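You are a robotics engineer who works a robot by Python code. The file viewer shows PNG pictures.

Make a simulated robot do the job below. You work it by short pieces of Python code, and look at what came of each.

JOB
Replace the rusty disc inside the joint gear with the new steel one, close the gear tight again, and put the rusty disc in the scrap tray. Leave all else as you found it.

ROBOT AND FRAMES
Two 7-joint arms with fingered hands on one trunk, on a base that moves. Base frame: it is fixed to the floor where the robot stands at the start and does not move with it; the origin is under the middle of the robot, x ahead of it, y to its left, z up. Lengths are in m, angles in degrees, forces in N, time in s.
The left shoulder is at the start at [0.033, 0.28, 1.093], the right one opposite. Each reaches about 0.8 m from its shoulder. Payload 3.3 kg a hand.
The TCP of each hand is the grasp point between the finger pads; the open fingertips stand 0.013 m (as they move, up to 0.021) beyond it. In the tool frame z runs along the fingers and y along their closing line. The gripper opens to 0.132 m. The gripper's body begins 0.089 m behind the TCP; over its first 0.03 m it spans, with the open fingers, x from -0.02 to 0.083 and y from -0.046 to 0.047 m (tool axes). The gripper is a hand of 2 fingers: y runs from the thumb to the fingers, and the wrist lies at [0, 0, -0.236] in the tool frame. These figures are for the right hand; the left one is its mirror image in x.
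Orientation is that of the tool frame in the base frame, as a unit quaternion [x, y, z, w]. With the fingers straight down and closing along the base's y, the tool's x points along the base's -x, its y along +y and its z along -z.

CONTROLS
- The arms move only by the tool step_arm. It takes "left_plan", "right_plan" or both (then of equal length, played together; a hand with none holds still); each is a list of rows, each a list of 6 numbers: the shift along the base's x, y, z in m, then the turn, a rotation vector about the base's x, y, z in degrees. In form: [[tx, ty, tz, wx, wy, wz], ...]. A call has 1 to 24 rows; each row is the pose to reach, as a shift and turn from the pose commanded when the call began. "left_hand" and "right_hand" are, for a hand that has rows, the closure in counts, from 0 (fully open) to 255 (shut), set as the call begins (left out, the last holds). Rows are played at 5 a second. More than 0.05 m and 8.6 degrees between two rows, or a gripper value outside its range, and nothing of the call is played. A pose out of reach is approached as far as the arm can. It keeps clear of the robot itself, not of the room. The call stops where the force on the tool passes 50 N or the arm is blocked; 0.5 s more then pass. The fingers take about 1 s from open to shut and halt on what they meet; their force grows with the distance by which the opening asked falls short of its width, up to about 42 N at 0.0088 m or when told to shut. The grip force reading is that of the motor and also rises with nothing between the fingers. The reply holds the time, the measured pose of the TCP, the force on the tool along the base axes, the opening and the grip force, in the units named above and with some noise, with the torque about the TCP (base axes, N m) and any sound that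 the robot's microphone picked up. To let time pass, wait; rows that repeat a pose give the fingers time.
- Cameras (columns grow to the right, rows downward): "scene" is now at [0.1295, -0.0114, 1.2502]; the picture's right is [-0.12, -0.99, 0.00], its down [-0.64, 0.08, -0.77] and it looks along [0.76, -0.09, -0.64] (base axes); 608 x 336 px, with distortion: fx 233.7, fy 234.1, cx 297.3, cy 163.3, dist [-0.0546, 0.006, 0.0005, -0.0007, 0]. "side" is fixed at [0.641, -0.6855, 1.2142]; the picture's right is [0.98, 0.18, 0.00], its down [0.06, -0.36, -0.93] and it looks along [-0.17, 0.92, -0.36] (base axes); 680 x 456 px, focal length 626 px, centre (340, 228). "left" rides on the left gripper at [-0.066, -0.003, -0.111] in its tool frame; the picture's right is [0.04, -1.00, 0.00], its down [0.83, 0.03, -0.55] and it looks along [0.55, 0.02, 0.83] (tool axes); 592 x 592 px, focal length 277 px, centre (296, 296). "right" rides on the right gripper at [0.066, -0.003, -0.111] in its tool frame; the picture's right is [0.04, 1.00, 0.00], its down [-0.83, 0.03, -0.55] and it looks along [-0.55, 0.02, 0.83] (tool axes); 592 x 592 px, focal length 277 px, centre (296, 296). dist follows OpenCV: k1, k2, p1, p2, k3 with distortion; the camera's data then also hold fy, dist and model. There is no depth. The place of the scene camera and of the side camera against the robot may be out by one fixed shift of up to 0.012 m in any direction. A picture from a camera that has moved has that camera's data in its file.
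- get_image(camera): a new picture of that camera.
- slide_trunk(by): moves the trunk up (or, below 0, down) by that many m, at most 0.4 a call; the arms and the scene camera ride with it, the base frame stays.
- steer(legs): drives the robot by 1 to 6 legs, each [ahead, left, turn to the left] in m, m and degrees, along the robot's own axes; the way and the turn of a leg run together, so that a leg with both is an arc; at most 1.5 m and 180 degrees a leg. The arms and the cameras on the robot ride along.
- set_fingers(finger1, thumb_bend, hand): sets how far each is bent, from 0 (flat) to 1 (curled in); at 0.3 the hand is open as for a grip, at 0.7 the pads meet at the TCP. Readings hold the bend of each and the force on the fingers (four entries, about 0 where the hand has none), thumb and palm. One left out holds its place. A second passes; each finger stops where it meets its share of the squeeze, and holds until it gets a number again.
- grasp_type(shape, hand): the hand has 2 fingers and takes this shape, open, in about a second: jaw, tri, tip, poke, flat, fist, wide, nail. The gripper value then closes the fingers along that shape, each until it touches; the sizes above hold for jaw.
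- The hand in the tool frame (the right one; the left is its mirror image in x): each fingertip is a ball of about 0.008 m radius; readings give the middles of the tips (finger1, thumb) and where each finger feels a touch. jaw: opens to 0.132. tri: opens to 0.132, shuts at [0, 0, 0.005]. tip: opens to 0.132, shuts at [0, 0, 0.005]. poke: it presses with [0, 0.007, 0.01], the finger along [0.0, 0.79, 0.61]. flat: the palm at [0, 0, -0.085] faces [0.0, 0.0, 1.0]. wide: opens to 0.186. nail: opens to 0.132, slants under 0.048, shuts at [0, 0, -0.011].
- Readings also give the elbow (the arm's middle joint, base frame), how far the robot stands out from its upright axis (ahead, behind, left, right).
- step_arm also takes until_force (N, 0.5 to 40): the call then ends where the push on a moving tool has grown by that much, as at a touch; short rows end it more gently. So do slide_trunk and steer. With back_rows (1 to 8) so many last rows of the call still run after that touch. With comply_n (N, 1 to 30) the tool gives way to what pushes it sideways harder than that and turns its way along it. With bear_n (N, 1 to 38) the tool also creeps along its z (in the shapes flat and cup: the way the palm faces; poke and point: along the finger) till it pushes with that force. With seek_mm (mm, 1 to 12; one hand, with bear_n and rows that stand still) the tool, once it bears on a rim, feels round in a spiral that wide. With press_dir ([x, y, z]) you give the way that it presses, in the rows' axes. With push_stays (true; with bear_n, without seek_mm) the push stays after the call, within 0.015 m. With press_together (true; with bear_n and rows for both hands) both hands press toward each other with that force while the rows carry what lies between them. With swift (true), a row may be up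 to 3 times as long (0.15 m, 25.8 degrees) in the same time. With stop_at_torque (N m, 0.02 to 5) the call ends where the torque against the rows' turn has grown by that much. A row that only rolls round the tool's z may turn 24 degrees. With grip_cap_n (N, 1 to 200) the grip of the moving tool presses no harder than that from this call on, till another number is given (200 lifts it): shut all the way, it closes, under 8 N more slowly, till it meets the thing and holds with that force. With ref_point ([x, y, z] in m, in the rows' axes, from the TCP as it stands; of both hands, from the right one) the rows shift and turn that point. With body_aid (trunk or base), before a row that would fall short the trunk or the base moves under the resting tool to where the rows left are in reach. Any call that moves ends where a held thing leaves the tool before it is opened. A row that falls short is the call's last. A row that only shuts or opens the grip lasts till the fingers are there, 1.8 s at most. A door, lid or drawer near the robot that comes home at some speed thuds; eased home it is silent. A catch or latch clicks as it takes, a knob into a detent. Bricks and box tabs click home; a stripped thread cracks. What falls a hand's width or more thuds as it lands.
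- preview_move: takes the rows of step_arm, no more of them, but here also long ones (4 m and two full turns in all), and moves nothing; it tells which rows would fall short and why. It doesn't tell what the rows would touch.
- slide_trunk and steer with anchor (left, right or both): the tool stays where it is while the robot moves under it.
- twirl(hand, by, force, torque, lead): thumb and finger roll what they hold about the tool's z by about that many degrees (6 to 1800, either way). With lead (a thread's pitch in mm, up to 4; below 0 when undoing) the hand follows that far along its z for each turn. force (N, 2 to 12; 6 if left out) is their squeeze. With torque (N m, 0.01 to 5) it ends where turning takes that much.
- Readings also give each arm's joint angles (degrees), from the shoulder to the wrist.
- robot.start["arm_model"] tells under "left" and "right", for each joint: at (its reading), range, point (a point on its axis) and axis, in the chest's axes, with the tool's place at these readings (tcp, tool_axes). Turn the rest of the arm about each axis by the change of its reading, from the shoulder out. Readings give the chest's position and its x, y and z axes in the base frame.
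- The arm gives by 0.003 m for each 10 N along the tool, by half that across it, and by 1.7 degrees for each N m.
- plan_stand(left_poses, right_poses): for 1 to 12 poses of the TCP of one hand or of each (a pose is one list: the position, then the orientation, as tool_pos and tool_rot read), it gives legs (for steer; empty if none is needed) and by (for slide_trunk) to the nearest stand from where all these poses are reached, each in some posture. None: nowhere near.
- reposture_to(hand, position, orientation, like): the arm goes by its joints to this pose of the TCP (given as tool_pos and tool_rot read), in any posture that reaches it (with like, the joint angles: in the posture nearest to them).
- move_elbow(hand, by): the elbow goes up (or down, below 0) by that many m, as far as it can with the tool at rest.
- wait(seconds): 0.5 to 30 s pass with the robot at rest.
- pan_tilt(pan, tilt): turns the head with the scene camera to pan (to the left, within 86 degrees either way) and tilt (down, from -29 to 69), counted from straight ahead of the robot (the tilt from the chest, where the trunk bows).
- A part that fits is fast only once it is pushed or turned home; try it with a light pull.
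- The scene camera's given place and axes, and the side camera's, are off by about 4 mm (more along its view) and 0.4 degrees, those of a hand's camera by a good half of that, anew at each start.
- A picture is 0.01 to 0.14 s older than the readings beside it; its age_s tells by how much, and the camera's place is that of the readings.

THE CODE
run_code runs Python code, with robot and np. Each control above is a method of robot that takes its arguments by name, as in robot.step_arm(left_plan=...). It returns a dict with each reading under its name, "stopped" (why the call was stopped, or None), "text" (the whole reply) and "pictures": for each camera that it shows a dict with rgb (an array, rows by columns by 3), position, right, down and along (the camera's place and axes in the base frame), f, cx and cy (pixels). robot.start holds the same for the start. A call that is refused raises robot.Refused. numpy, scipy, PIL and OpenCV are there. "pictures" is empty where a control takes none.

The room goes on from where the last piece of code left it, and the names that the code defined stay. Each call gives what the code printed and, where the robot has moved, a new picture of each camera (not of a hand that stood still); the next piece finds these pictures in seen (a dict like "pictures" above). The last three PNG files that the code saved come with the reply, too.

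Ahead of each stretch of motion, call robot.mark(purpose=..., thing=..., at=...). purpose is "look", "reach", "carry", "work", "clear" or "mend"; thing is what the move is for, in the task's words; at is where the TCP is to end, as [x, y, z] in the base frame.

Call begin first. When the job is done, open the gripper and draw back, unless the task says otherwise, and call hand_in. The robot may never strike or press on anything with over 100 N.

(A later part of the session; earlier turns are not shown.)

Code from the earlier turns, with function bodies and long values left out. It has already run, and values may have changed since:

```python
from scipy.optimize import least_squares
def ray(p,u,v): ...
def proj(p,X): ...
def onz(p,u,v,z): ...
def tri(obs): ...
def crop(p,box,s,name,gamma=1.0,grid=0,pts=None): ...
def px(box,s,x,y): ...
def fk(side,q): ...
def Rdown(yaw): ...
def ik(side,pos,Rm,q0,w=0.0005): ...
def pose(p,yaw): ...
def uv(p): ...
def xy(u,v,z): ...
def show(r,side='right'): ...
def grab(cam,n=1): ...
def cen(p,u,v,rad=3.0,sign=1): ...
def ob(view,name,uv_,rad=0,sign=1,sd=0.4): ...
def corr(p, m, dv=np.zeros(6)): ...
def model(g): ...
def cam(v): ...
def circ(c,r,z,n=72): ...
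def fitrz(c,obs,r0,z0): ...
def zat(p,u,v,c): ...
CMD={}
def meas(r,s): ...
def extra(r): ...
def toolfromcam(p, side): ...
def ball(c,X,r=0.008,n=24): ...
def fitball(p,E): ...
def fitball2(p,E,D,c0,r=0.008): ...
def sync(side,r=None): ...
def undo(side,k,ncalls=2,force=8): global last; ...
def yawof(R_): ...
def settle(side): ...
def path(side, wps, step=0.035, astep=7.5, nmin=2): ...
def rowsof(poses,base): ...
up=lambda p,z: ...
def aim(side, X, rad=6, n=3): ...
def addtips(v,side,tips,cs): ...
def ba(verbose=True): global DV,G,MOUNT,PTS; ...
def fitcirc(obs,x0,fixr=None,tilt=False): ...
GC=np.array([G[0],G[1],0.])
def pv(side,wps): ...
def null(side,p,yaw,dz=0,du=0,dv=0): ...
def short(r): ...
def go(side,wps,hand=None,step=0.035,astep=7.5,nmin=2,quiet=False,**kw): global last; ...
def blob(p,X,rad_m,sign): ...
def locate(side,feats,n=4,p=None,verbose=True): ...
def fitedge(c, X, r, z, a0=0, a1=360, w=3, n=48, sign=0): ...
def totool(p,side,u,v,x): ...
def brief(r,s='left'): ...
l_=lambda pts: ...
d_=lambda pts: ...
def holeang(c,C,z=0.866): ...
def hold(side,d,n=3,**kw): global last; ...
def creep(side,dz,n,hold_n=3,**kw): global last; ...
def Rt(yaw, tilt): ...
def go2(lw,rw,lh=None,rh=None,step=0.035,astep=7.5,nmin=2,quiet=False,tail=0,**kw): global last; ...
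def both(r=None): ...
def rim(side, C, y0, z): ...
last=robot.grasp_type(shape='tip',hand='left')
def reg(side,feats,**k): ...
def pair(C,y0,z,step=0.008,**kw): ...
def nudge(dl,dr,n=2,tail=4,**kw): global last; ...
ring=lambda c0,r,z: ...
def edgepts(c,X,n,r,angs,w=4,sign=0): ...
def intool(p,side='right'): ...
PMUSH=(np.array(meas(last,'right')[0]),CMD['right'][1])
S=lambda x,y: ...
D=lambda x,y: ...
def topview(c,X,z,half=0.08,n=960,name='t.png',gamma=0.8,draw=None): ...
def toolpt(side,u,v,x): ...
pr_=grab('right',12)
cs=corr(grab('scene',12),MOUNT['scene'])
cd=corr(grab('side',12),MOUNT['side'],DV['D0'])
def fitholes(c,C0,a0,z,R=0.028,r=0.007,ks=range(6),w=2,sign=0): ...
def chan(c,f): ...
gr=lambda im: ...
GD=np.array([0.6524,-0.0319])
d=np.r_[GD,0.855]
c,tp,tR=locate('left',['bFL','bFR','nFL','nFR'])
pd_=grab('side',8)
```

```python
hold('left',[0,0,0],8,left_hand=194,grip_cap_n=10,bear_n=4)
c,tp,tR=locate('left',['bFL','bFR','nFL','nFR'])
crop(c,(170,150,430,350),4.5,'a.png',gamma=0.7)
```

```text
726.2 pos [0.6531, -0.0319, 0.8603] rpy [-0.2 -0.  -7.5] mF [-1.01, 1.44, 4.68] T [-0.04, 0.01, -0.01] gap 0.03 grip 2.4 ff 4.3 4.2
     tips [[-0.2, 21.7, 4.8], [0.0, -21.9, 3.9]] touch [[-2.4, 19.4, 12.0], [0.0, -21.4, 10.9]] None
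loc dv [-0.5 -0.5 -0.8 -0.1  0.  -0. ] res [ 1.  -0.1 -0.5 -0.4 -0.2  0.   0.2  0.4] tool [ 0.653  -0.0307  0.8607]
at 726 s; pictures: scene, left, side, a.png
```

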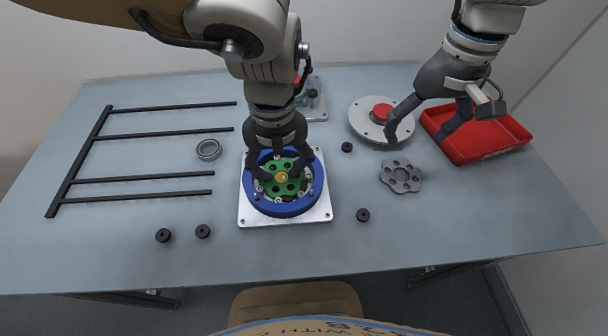

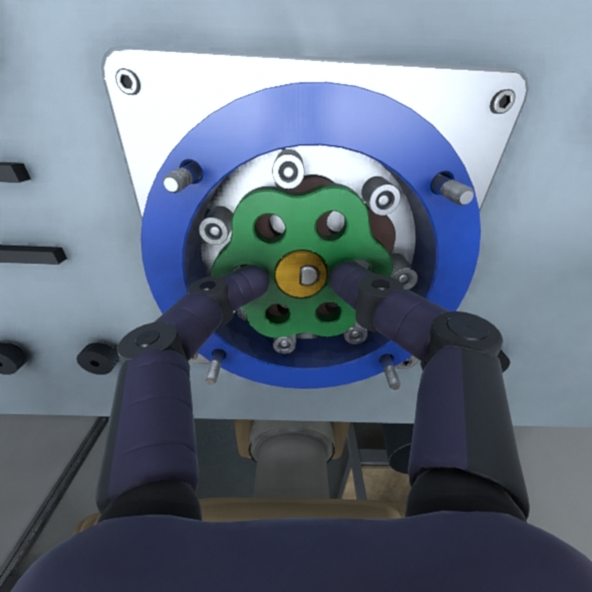

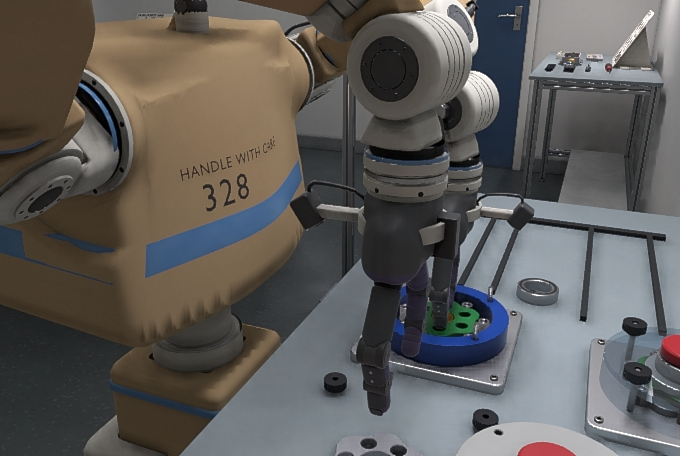

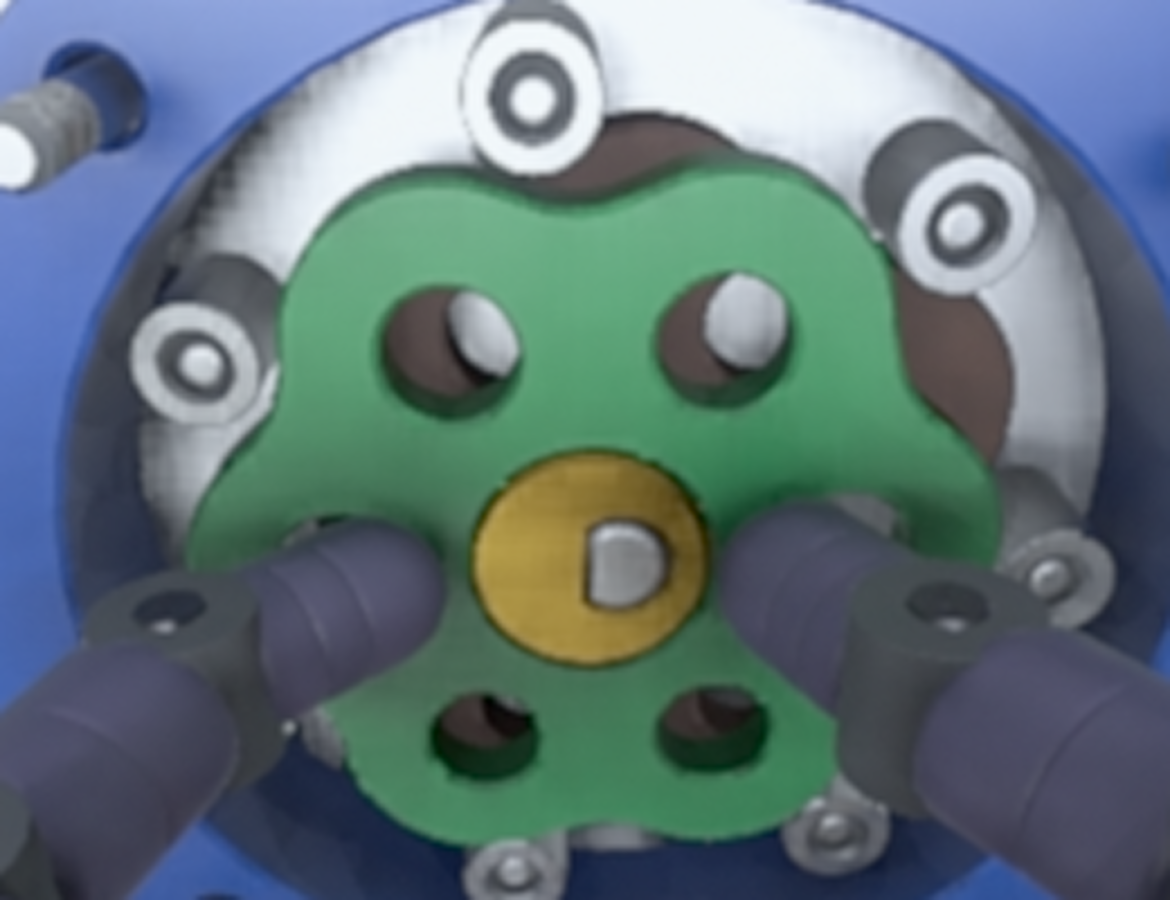

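```python
hold('left',[0,0,0],6,left_hand=218,grip_cap_n=25,bear_n=6)
print(extra(last))
c,tp,tR=locate('left',['bFL','bFR','nFL','nFR'])
crop(c,(170,150,430,350),4.5,'a.png',gamma=0.7)
```

```text
727.5 pos [0.653, -0.0319, 0.8602] rpy [-0.2 -0.  -7.5] mF [-1.15, 1.16, 5.41] T [-0.03, 0.0, -0.02] gap 0.0305 grip 4.5 ff 5.1 5.7
     tips [[-0.2, 21.7, 4.8], [0.0, -21.9, 3.9]] touch [[-3.1, 19.8, 12.3], [-2.4, -23.0, 10.9]] None
["left joints allow a turn about the tool's z of: [50.0, -250.0]", 'stops so far: 6, the hardest at 70 N']
loc dv [-0.5 -0.5 -0.7 -0.2  0.  -0. ] res [ 1.1 -0.1 -0.4 -0.5 -0.2  0.   0.1  0.4] tool [ 0.653  -0.0307  0.8608]
at 728 s; pictures: scene, side, a.png
```

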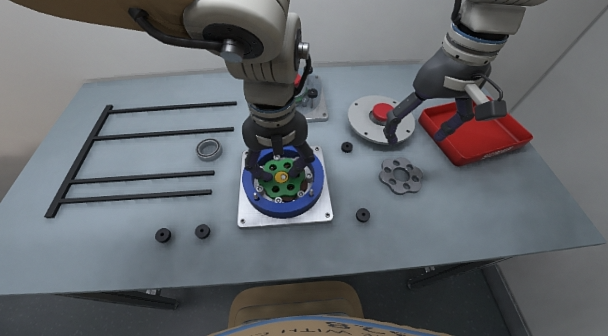

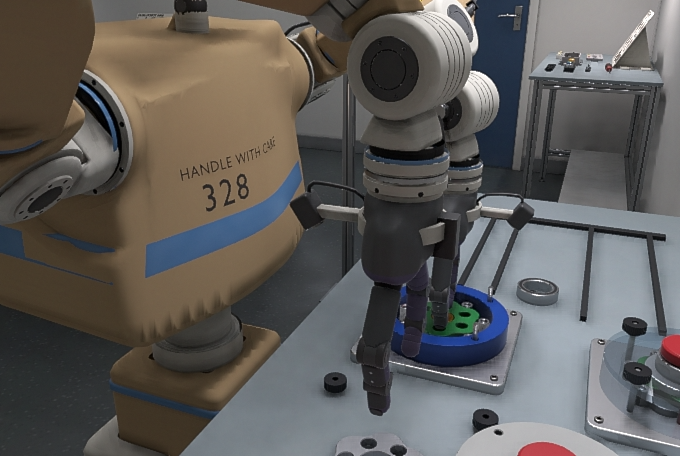

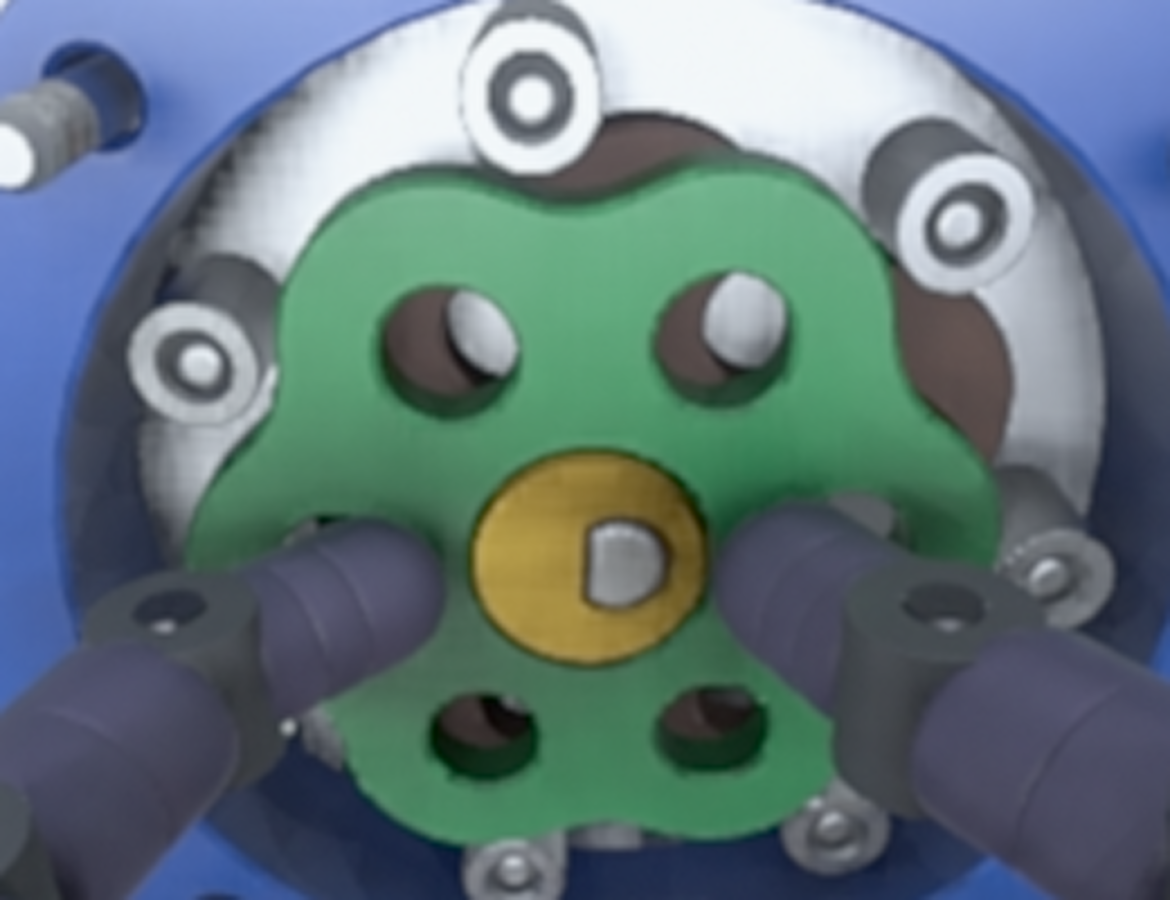

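```python
robot.mark(purpose='carry',thing='green disc, lifted out of the gear',at=[GD[0],GD[1],0.90])
creep('left',0.005,5,2)
print(extra(last))
c,tp,tR=locate('left',['bFL','bFR','nFL','nFR'])
crop(c,(170,150,430,350),4.5,'a.png',gamma=0.7)
pd_=grab('side',8); crop(pd_,(390,260,500,360),10,'b.png',gamma=0.6)
```

```text
729.4 pos [0.6539, -0.0311, 0.8632] mF [-0.24, 1.25, -2.52] T [0.05, 0.0, 0.04] gap 0.027 grip 15.0 ff 12.0 10.0
     tips [[-0.2, 21.7, 4.8], [0.2, -20.9, 3.8]] touch [[0.4, 20.4, 14.0], [-2.5, -23.4, 14.2]] None
["left joints allow a turn about the tool's z of: [50.0, -250.0]", 'stops so far: 6, the hardest at 70 N']
loc dv [ 0.3  0.2 -0.1 -0.2 -0.1  0. ] res [ 1.  -0.1 -0.3 -0.6 -0.4  0.   0.1  0.5] tool [ 0.6528 -0.0307  0.8629]
at 729 s; pictures: scene, left, side, a.png, b.png
```

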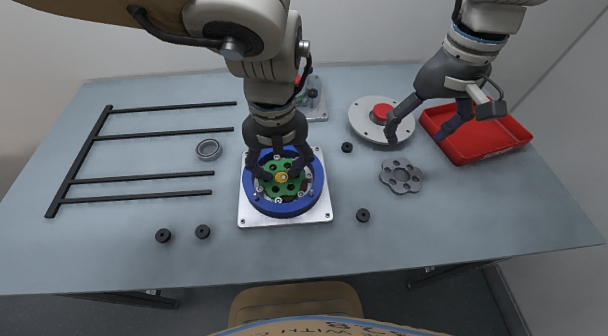

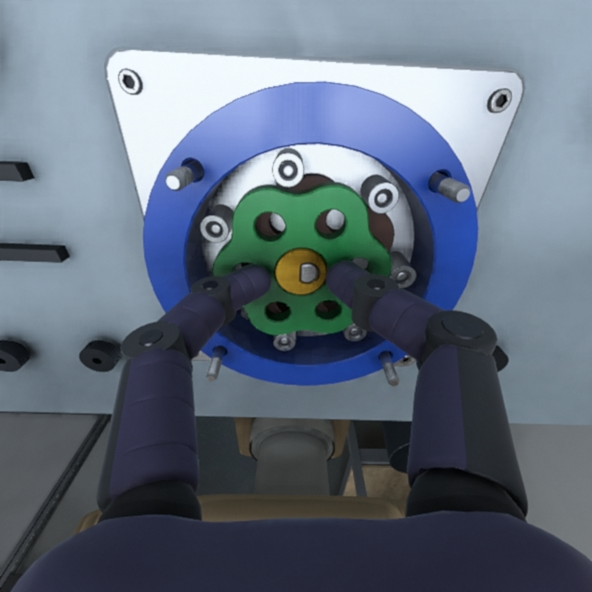

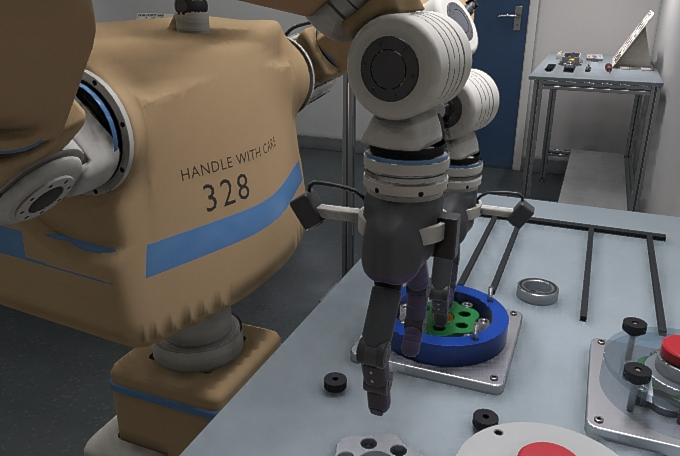

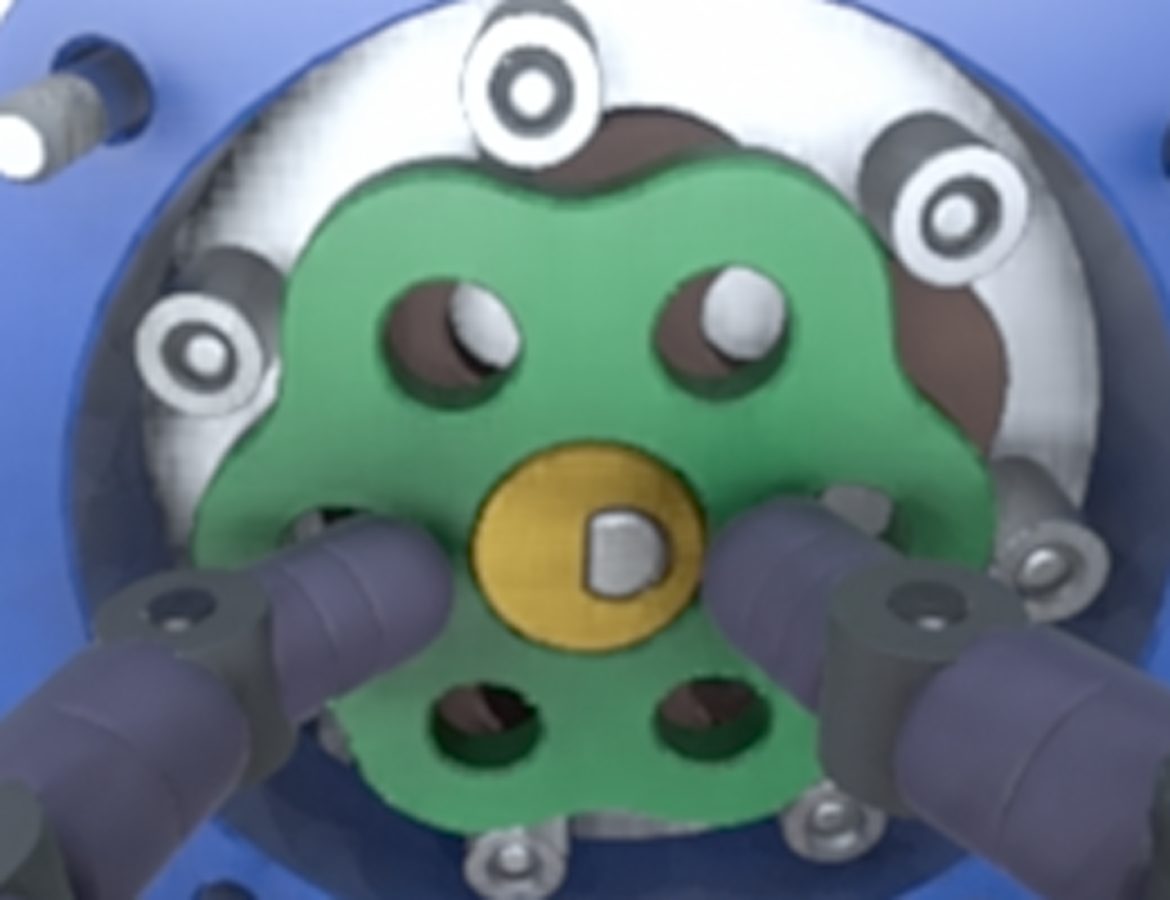

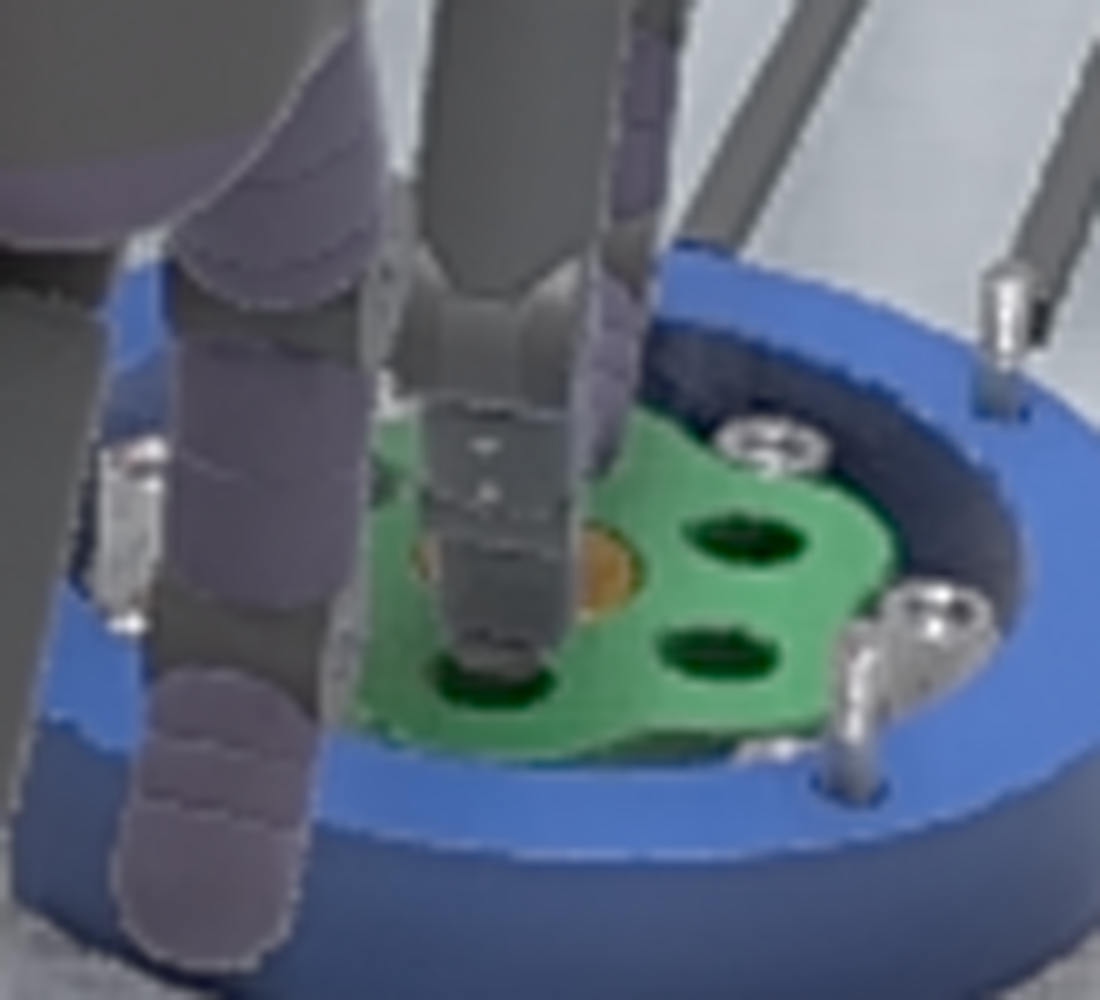

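```python
creep('left',0.005,4,2)
print(extra(last))
c,tp,tR=locate('left',['bFL','bFR','nFL','nFR'])
crop(c,(170,150,430,350),4.5,'a.png',gamma=0.7)
pd_=grab('side',8); crop(pd_,(390,260,500,360),10,'b.png',gamma=0.6)
```

```text
730.7 pos [0.6532, -0.0315, 0.8666] mF [-1.99, 4.16, -4.06] T [0.05, 0.05, 0.02] gap 0.026 grip 25.3 ff 24.0 19.2
     tips [[0.5, 22.3, 6.9], [0.6, -20.0, 4.3]] touch [[-1.5, 22.4, 15.1], [-3.1, -23.3, 12.8]] None
["left joints allow a turn about the tool's z of: [50.0, -250.0]", 'stops so far: 6, the hardest at 70 N']
loc dv [-0.2  0.9  0.2 -0.1 -0.1 -0.3] res [ 0.8 -0.4 -0.2 -0.3 -0.4  0.1  0.1  0.7] tool [ 0.6529 -0.0314  0.8663]
at 731 s; pictures: scene, left, side, a.png, b.png
```

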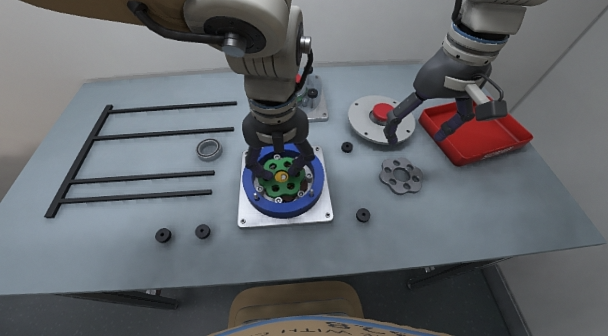

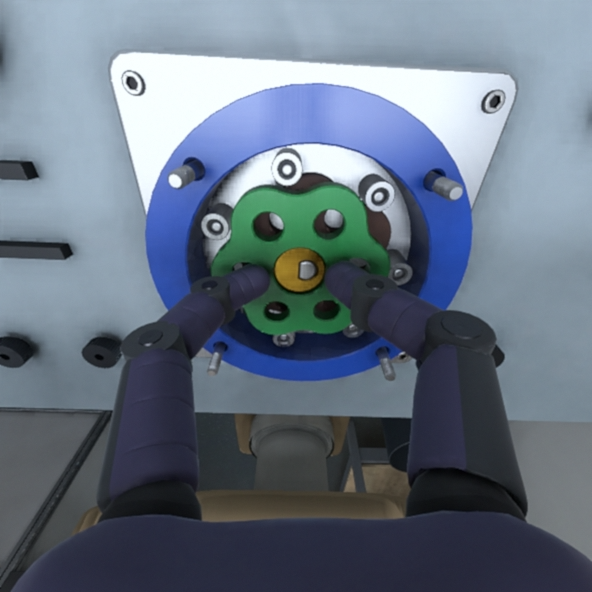

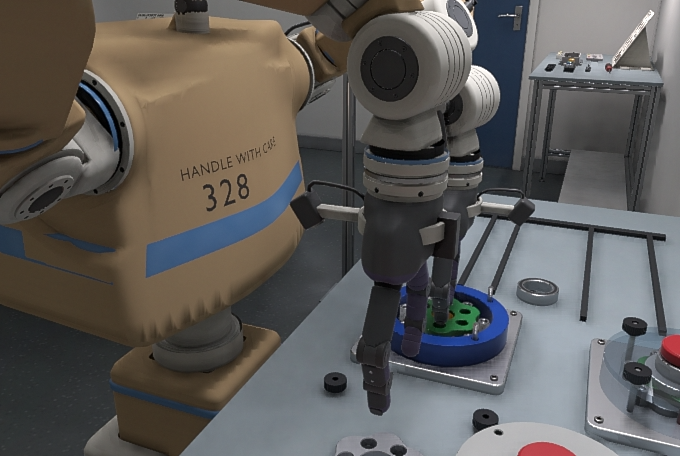

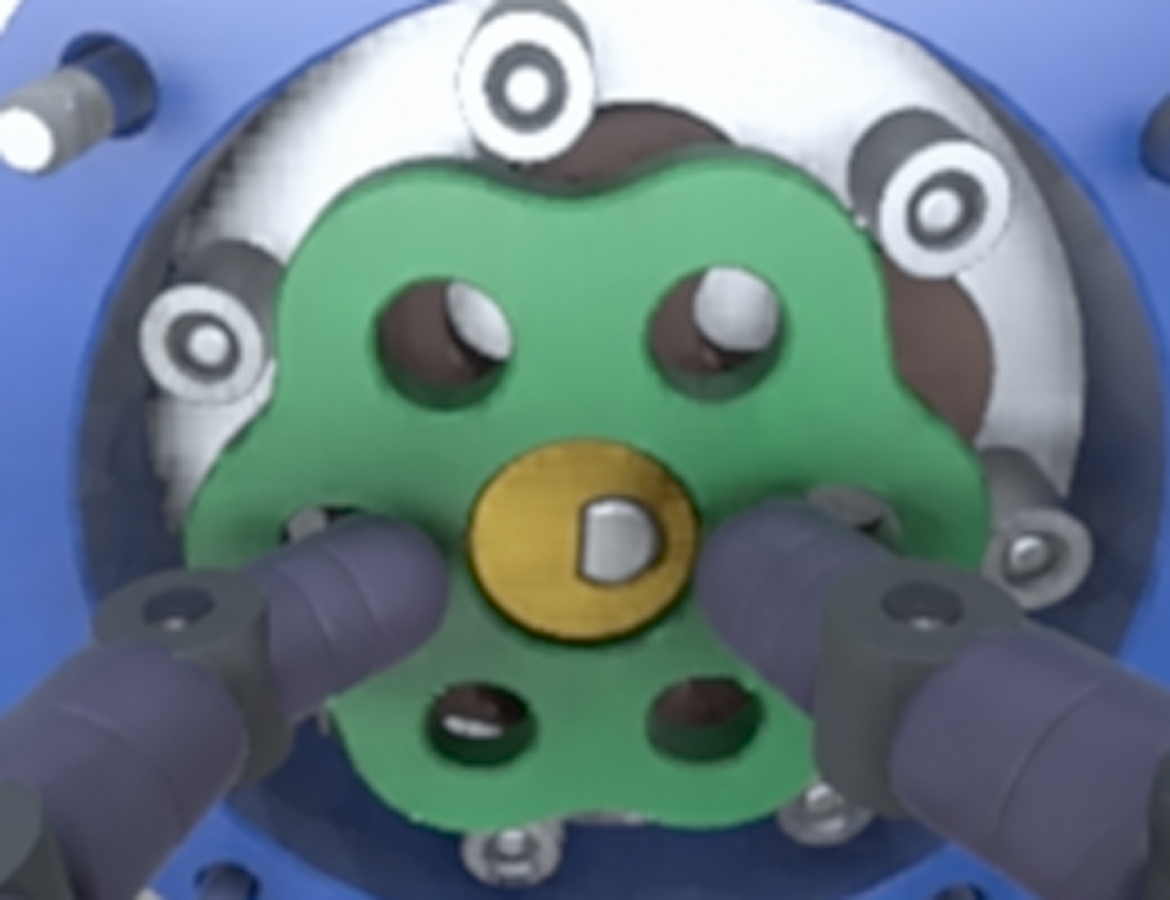

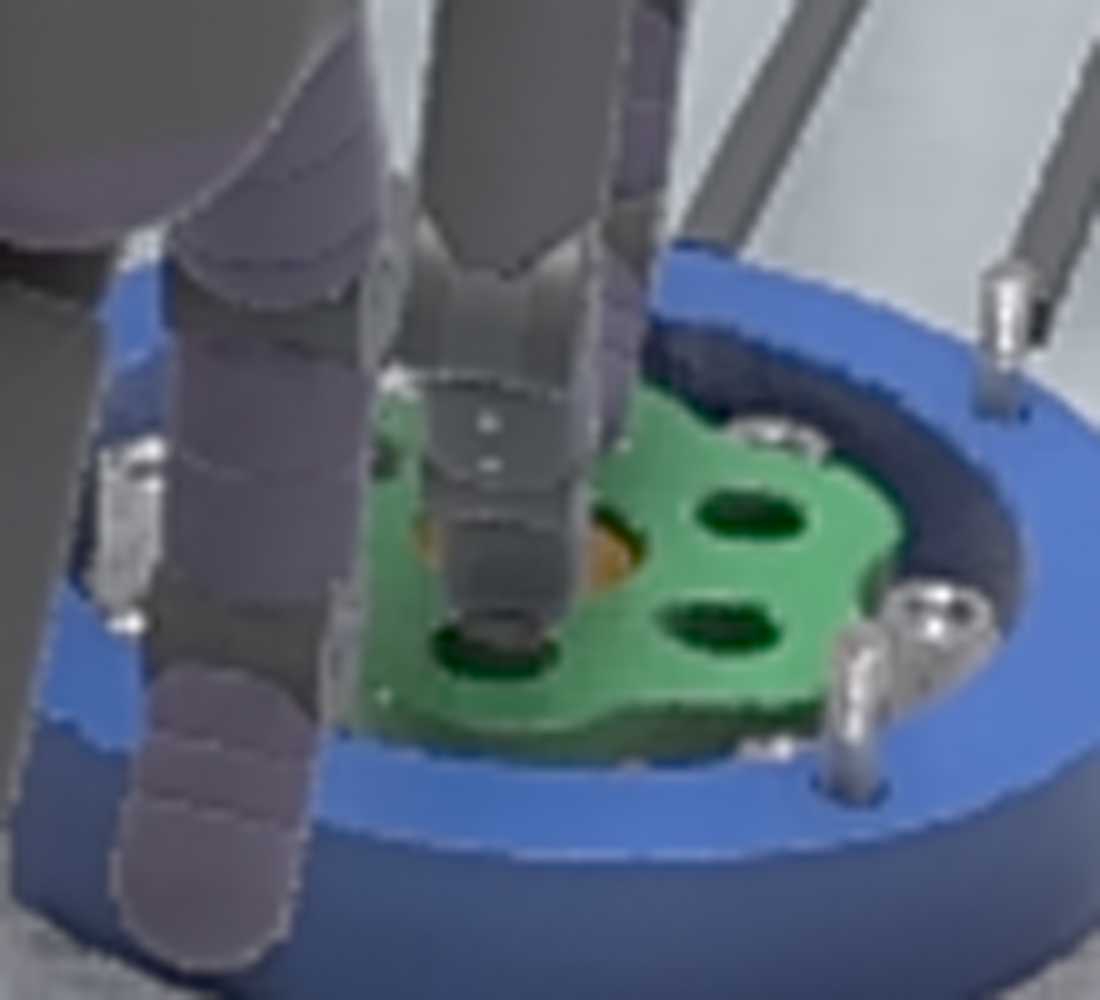

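```python
hold('left',[-0.0004,0.0009,0.0005],3)
pd_=grab('side',8); crop(pd_,(390,260,500,360),10,'b.png',gamma=0.6)
```

```text
731.4 pos [0.6523, -0.0318, 0.8681] rpy [-0.1 -0.  -7.5] mF [0.59, -0.8, -2.95] T [0.01, 0.01, -0.04] gap 0.026 grip 24.9 ff 22.4 21.5
     tips [[0.5, 22.3, 6.9], [0.6, -20.0, 4.3]] touch [[0.4, 22.2, 15.7], [-2.0, -23.0, 13.5]] None
at 731 s; pictures: scene, side, b.png
```

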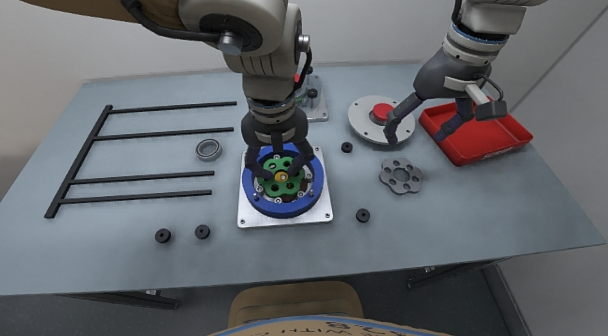

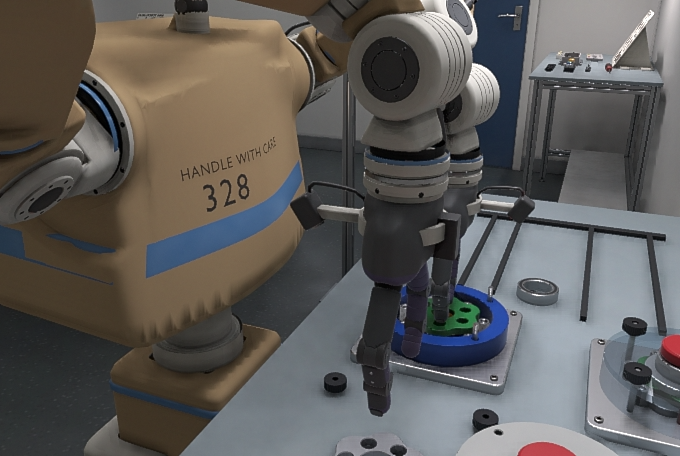

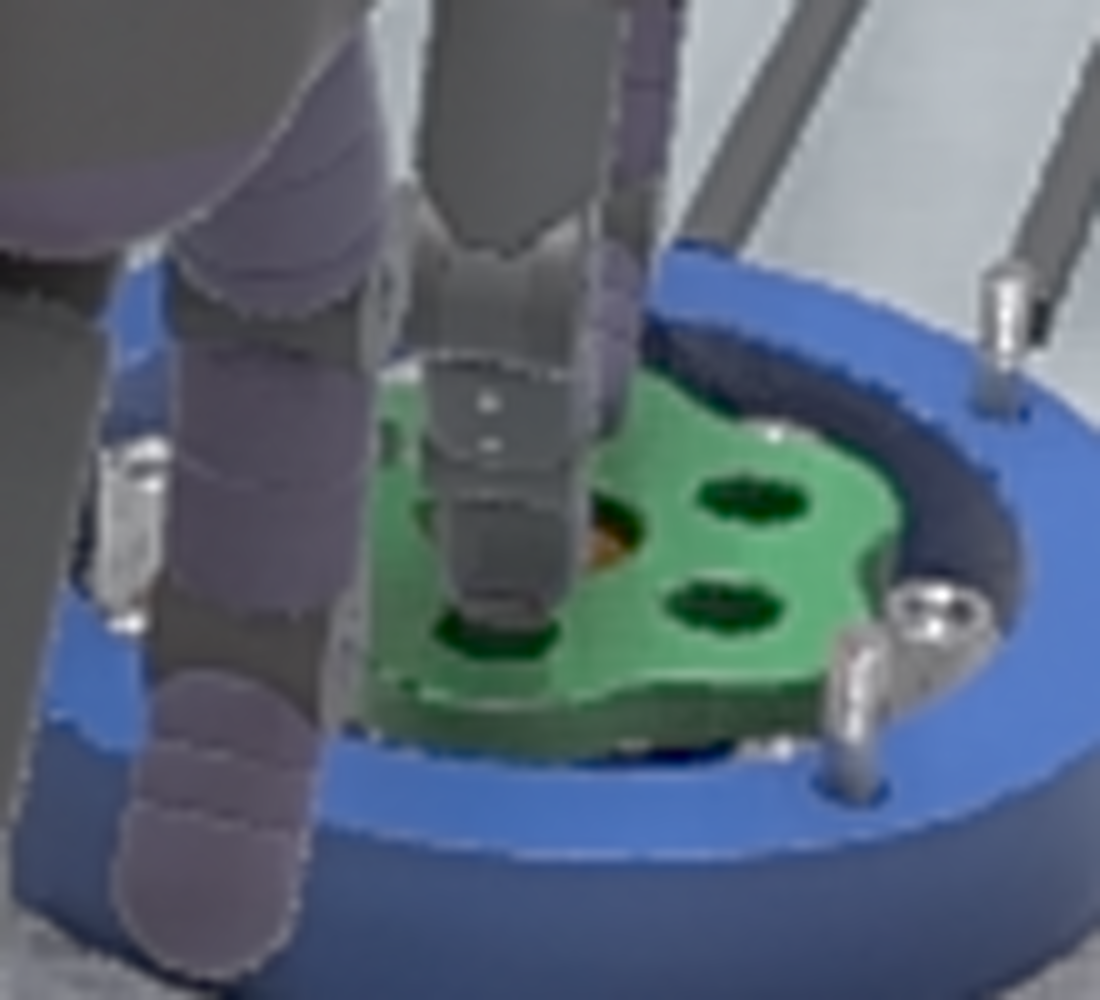

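```python
creep('left',0.008,4,2)
c,tp,tR=locate('left',['bFL','bFR','nFL','nFR']); LG1=c; LG1T=(tp,tR)
crop(c,(170,150,430,350),4.5,'a.png',gamma=0.7)
pd_=grab('side',8); crop(pd_,(390,260,500,360),10,'b.png',gamma=0.6)
```

```text
732.7 pos [0.6533, -0.0311, 0.8747] mF [0.2, 0.07, -2.86] T [-0.01, 0.03, 0.02] gap 0.026 grip 24.8 ff 23.3 21.3
     tips [[0.5, 22.3, 6.9], [0.6, -20.0, 4.3]] touch [[-0.3, 22.2, 15.2], [-3.0, -22.8, 11.9]] None
loc dv [-1.5 -0.  -0.6 -0.1  0.2 -0.3] res [ 0.8 -0.1 -0.4 -0.1 -0.3 -0.1  0.2  0.3] tool [ 0.6519 -0.0304  0.8754]
at 733 s; pictures: scene, left, side, a.png, b.png
```

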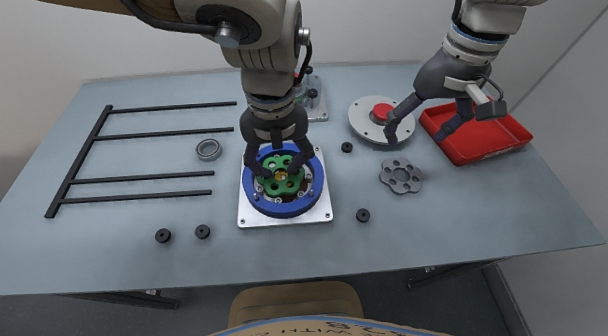

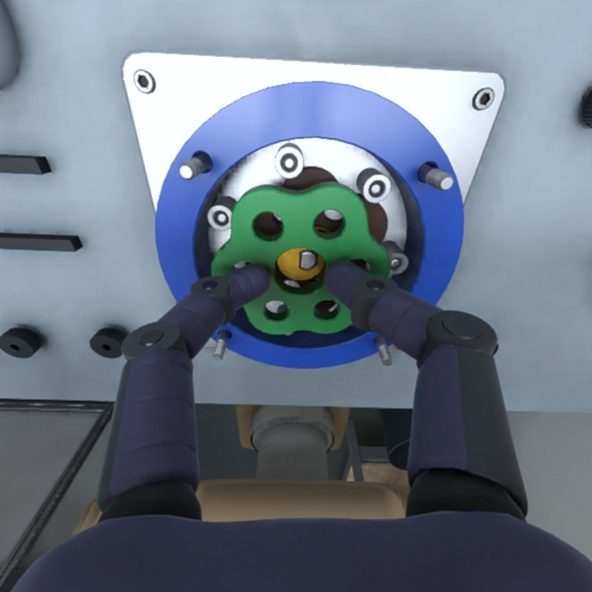

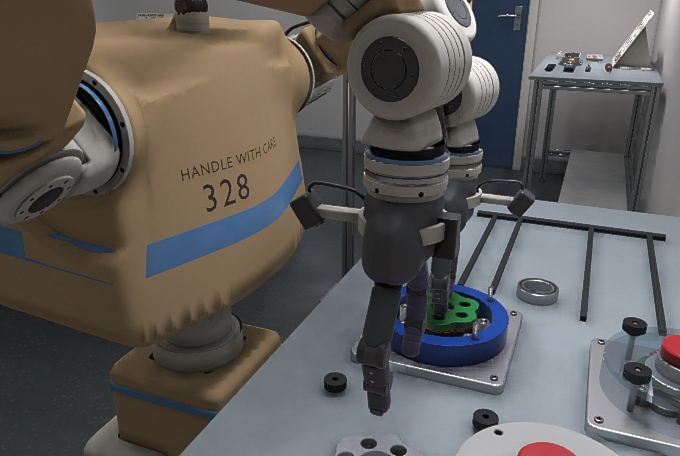

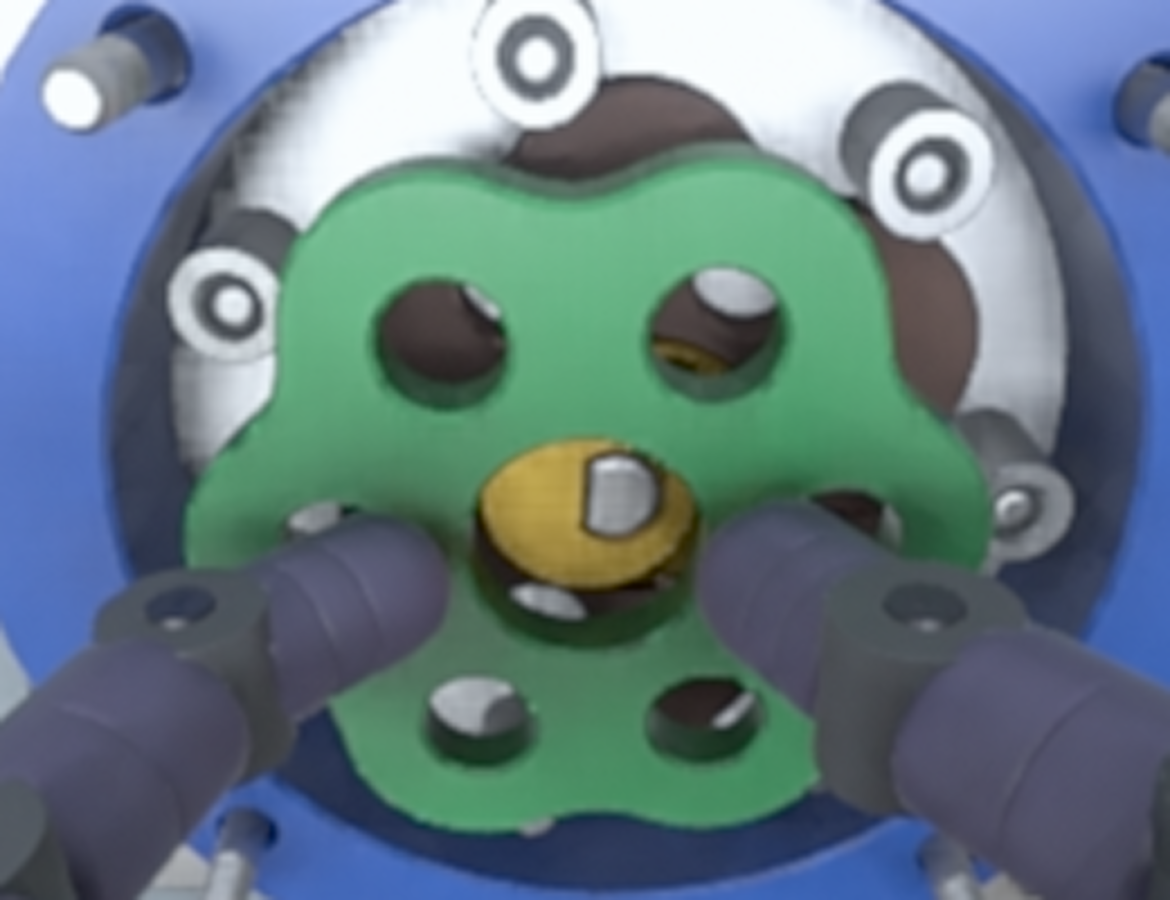

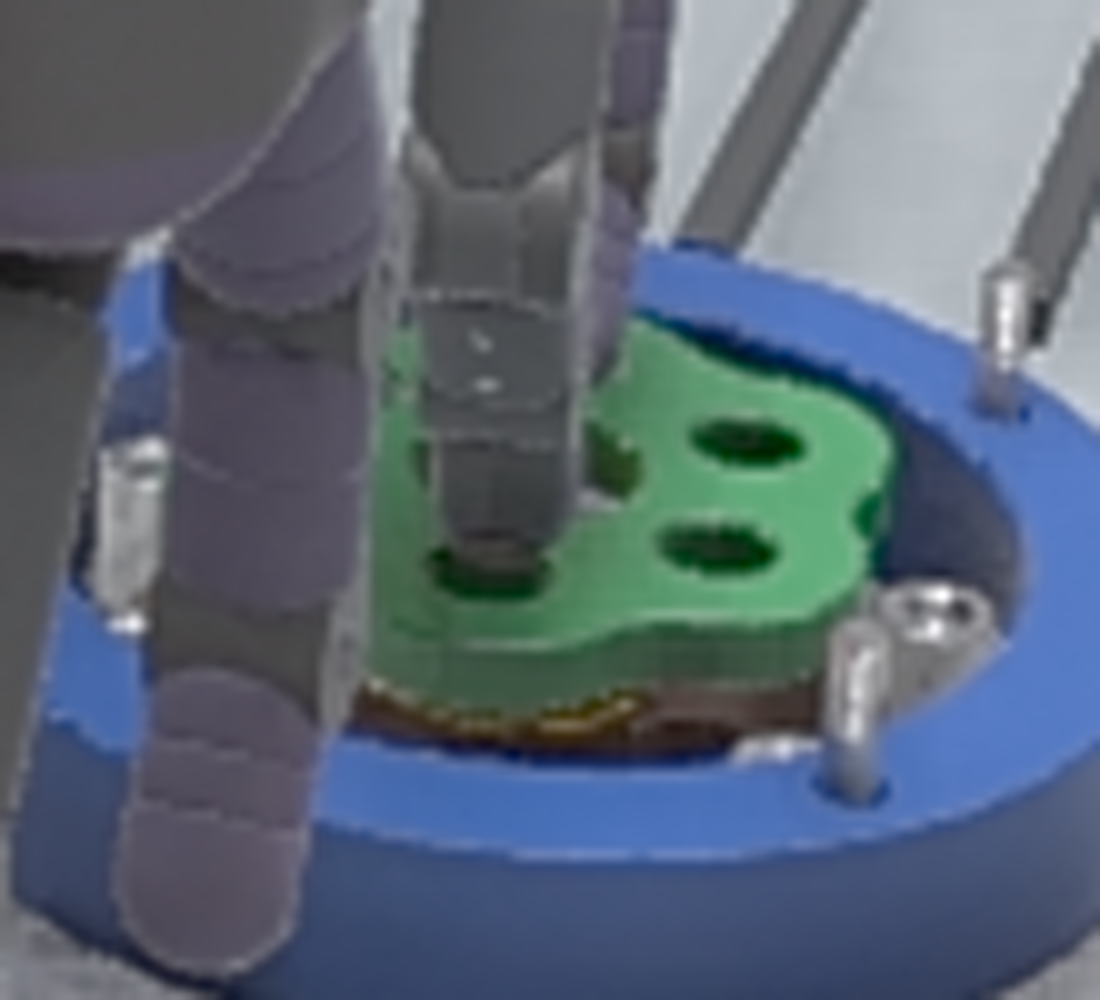

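```python
CMD['left']=(LG1T[0].copy(),CMD['left'][1]); RG=CMD['left'][1]
PG=xy(0.660,0.325,0.856)
robot.mark(purpose='carry',thing='green disc, held aside over the rails',at=PG.tolist())
go('left',[(np.r_[CMD['left'][0][:2],0.902],None,0.009),(xy(0.647,0.125,0.914),None,0.012),(xy(0.657,0.25,0.912),None,0.025),(xy(0.660,0.315,0.885),None,0.02),(PG,None,0.01)])
print(last['left_touch'])
cs=corr(grab('scene',12),MOUNT['scene']); pd_=grab('side',12); cd=corr(pd_,MOUNT['side'],DV['D0'])
topview(cs,GC,0.842,half=0.065,name='a.png'); crop(pd_,(390,260,500,360),10,'b.png',gamma=0.6)
```

```text
t 737.5 stopped None
left pos [0.7142 0.1753 0.8579] rpy [ 0.2 -0.2 -7.5] F [0.2, 0.3, -2.9] T [0.02, -0.03, -0.01] gap 0.026 grip 24.8
   q [131.0, 26.5, -122.9, 116.7, -62.6, 22.6, -89.1] tips [[0.0005, 0.0223, 0.0069], [0.0006, -0.02, 0.0043]] ff [23.6, 0.1, 0.1, 0.1, 21.5, 0.0]
   err mm [ 0.1 -1.6  1.9] ['stops so far: 6, the hardest at 70 N']
[[0.0002, 0.022, 0.0157], [-0.0023, -0.0237, 0.0125]]
at 738 s; pictures: scene, left, side, a.png, b.png
```

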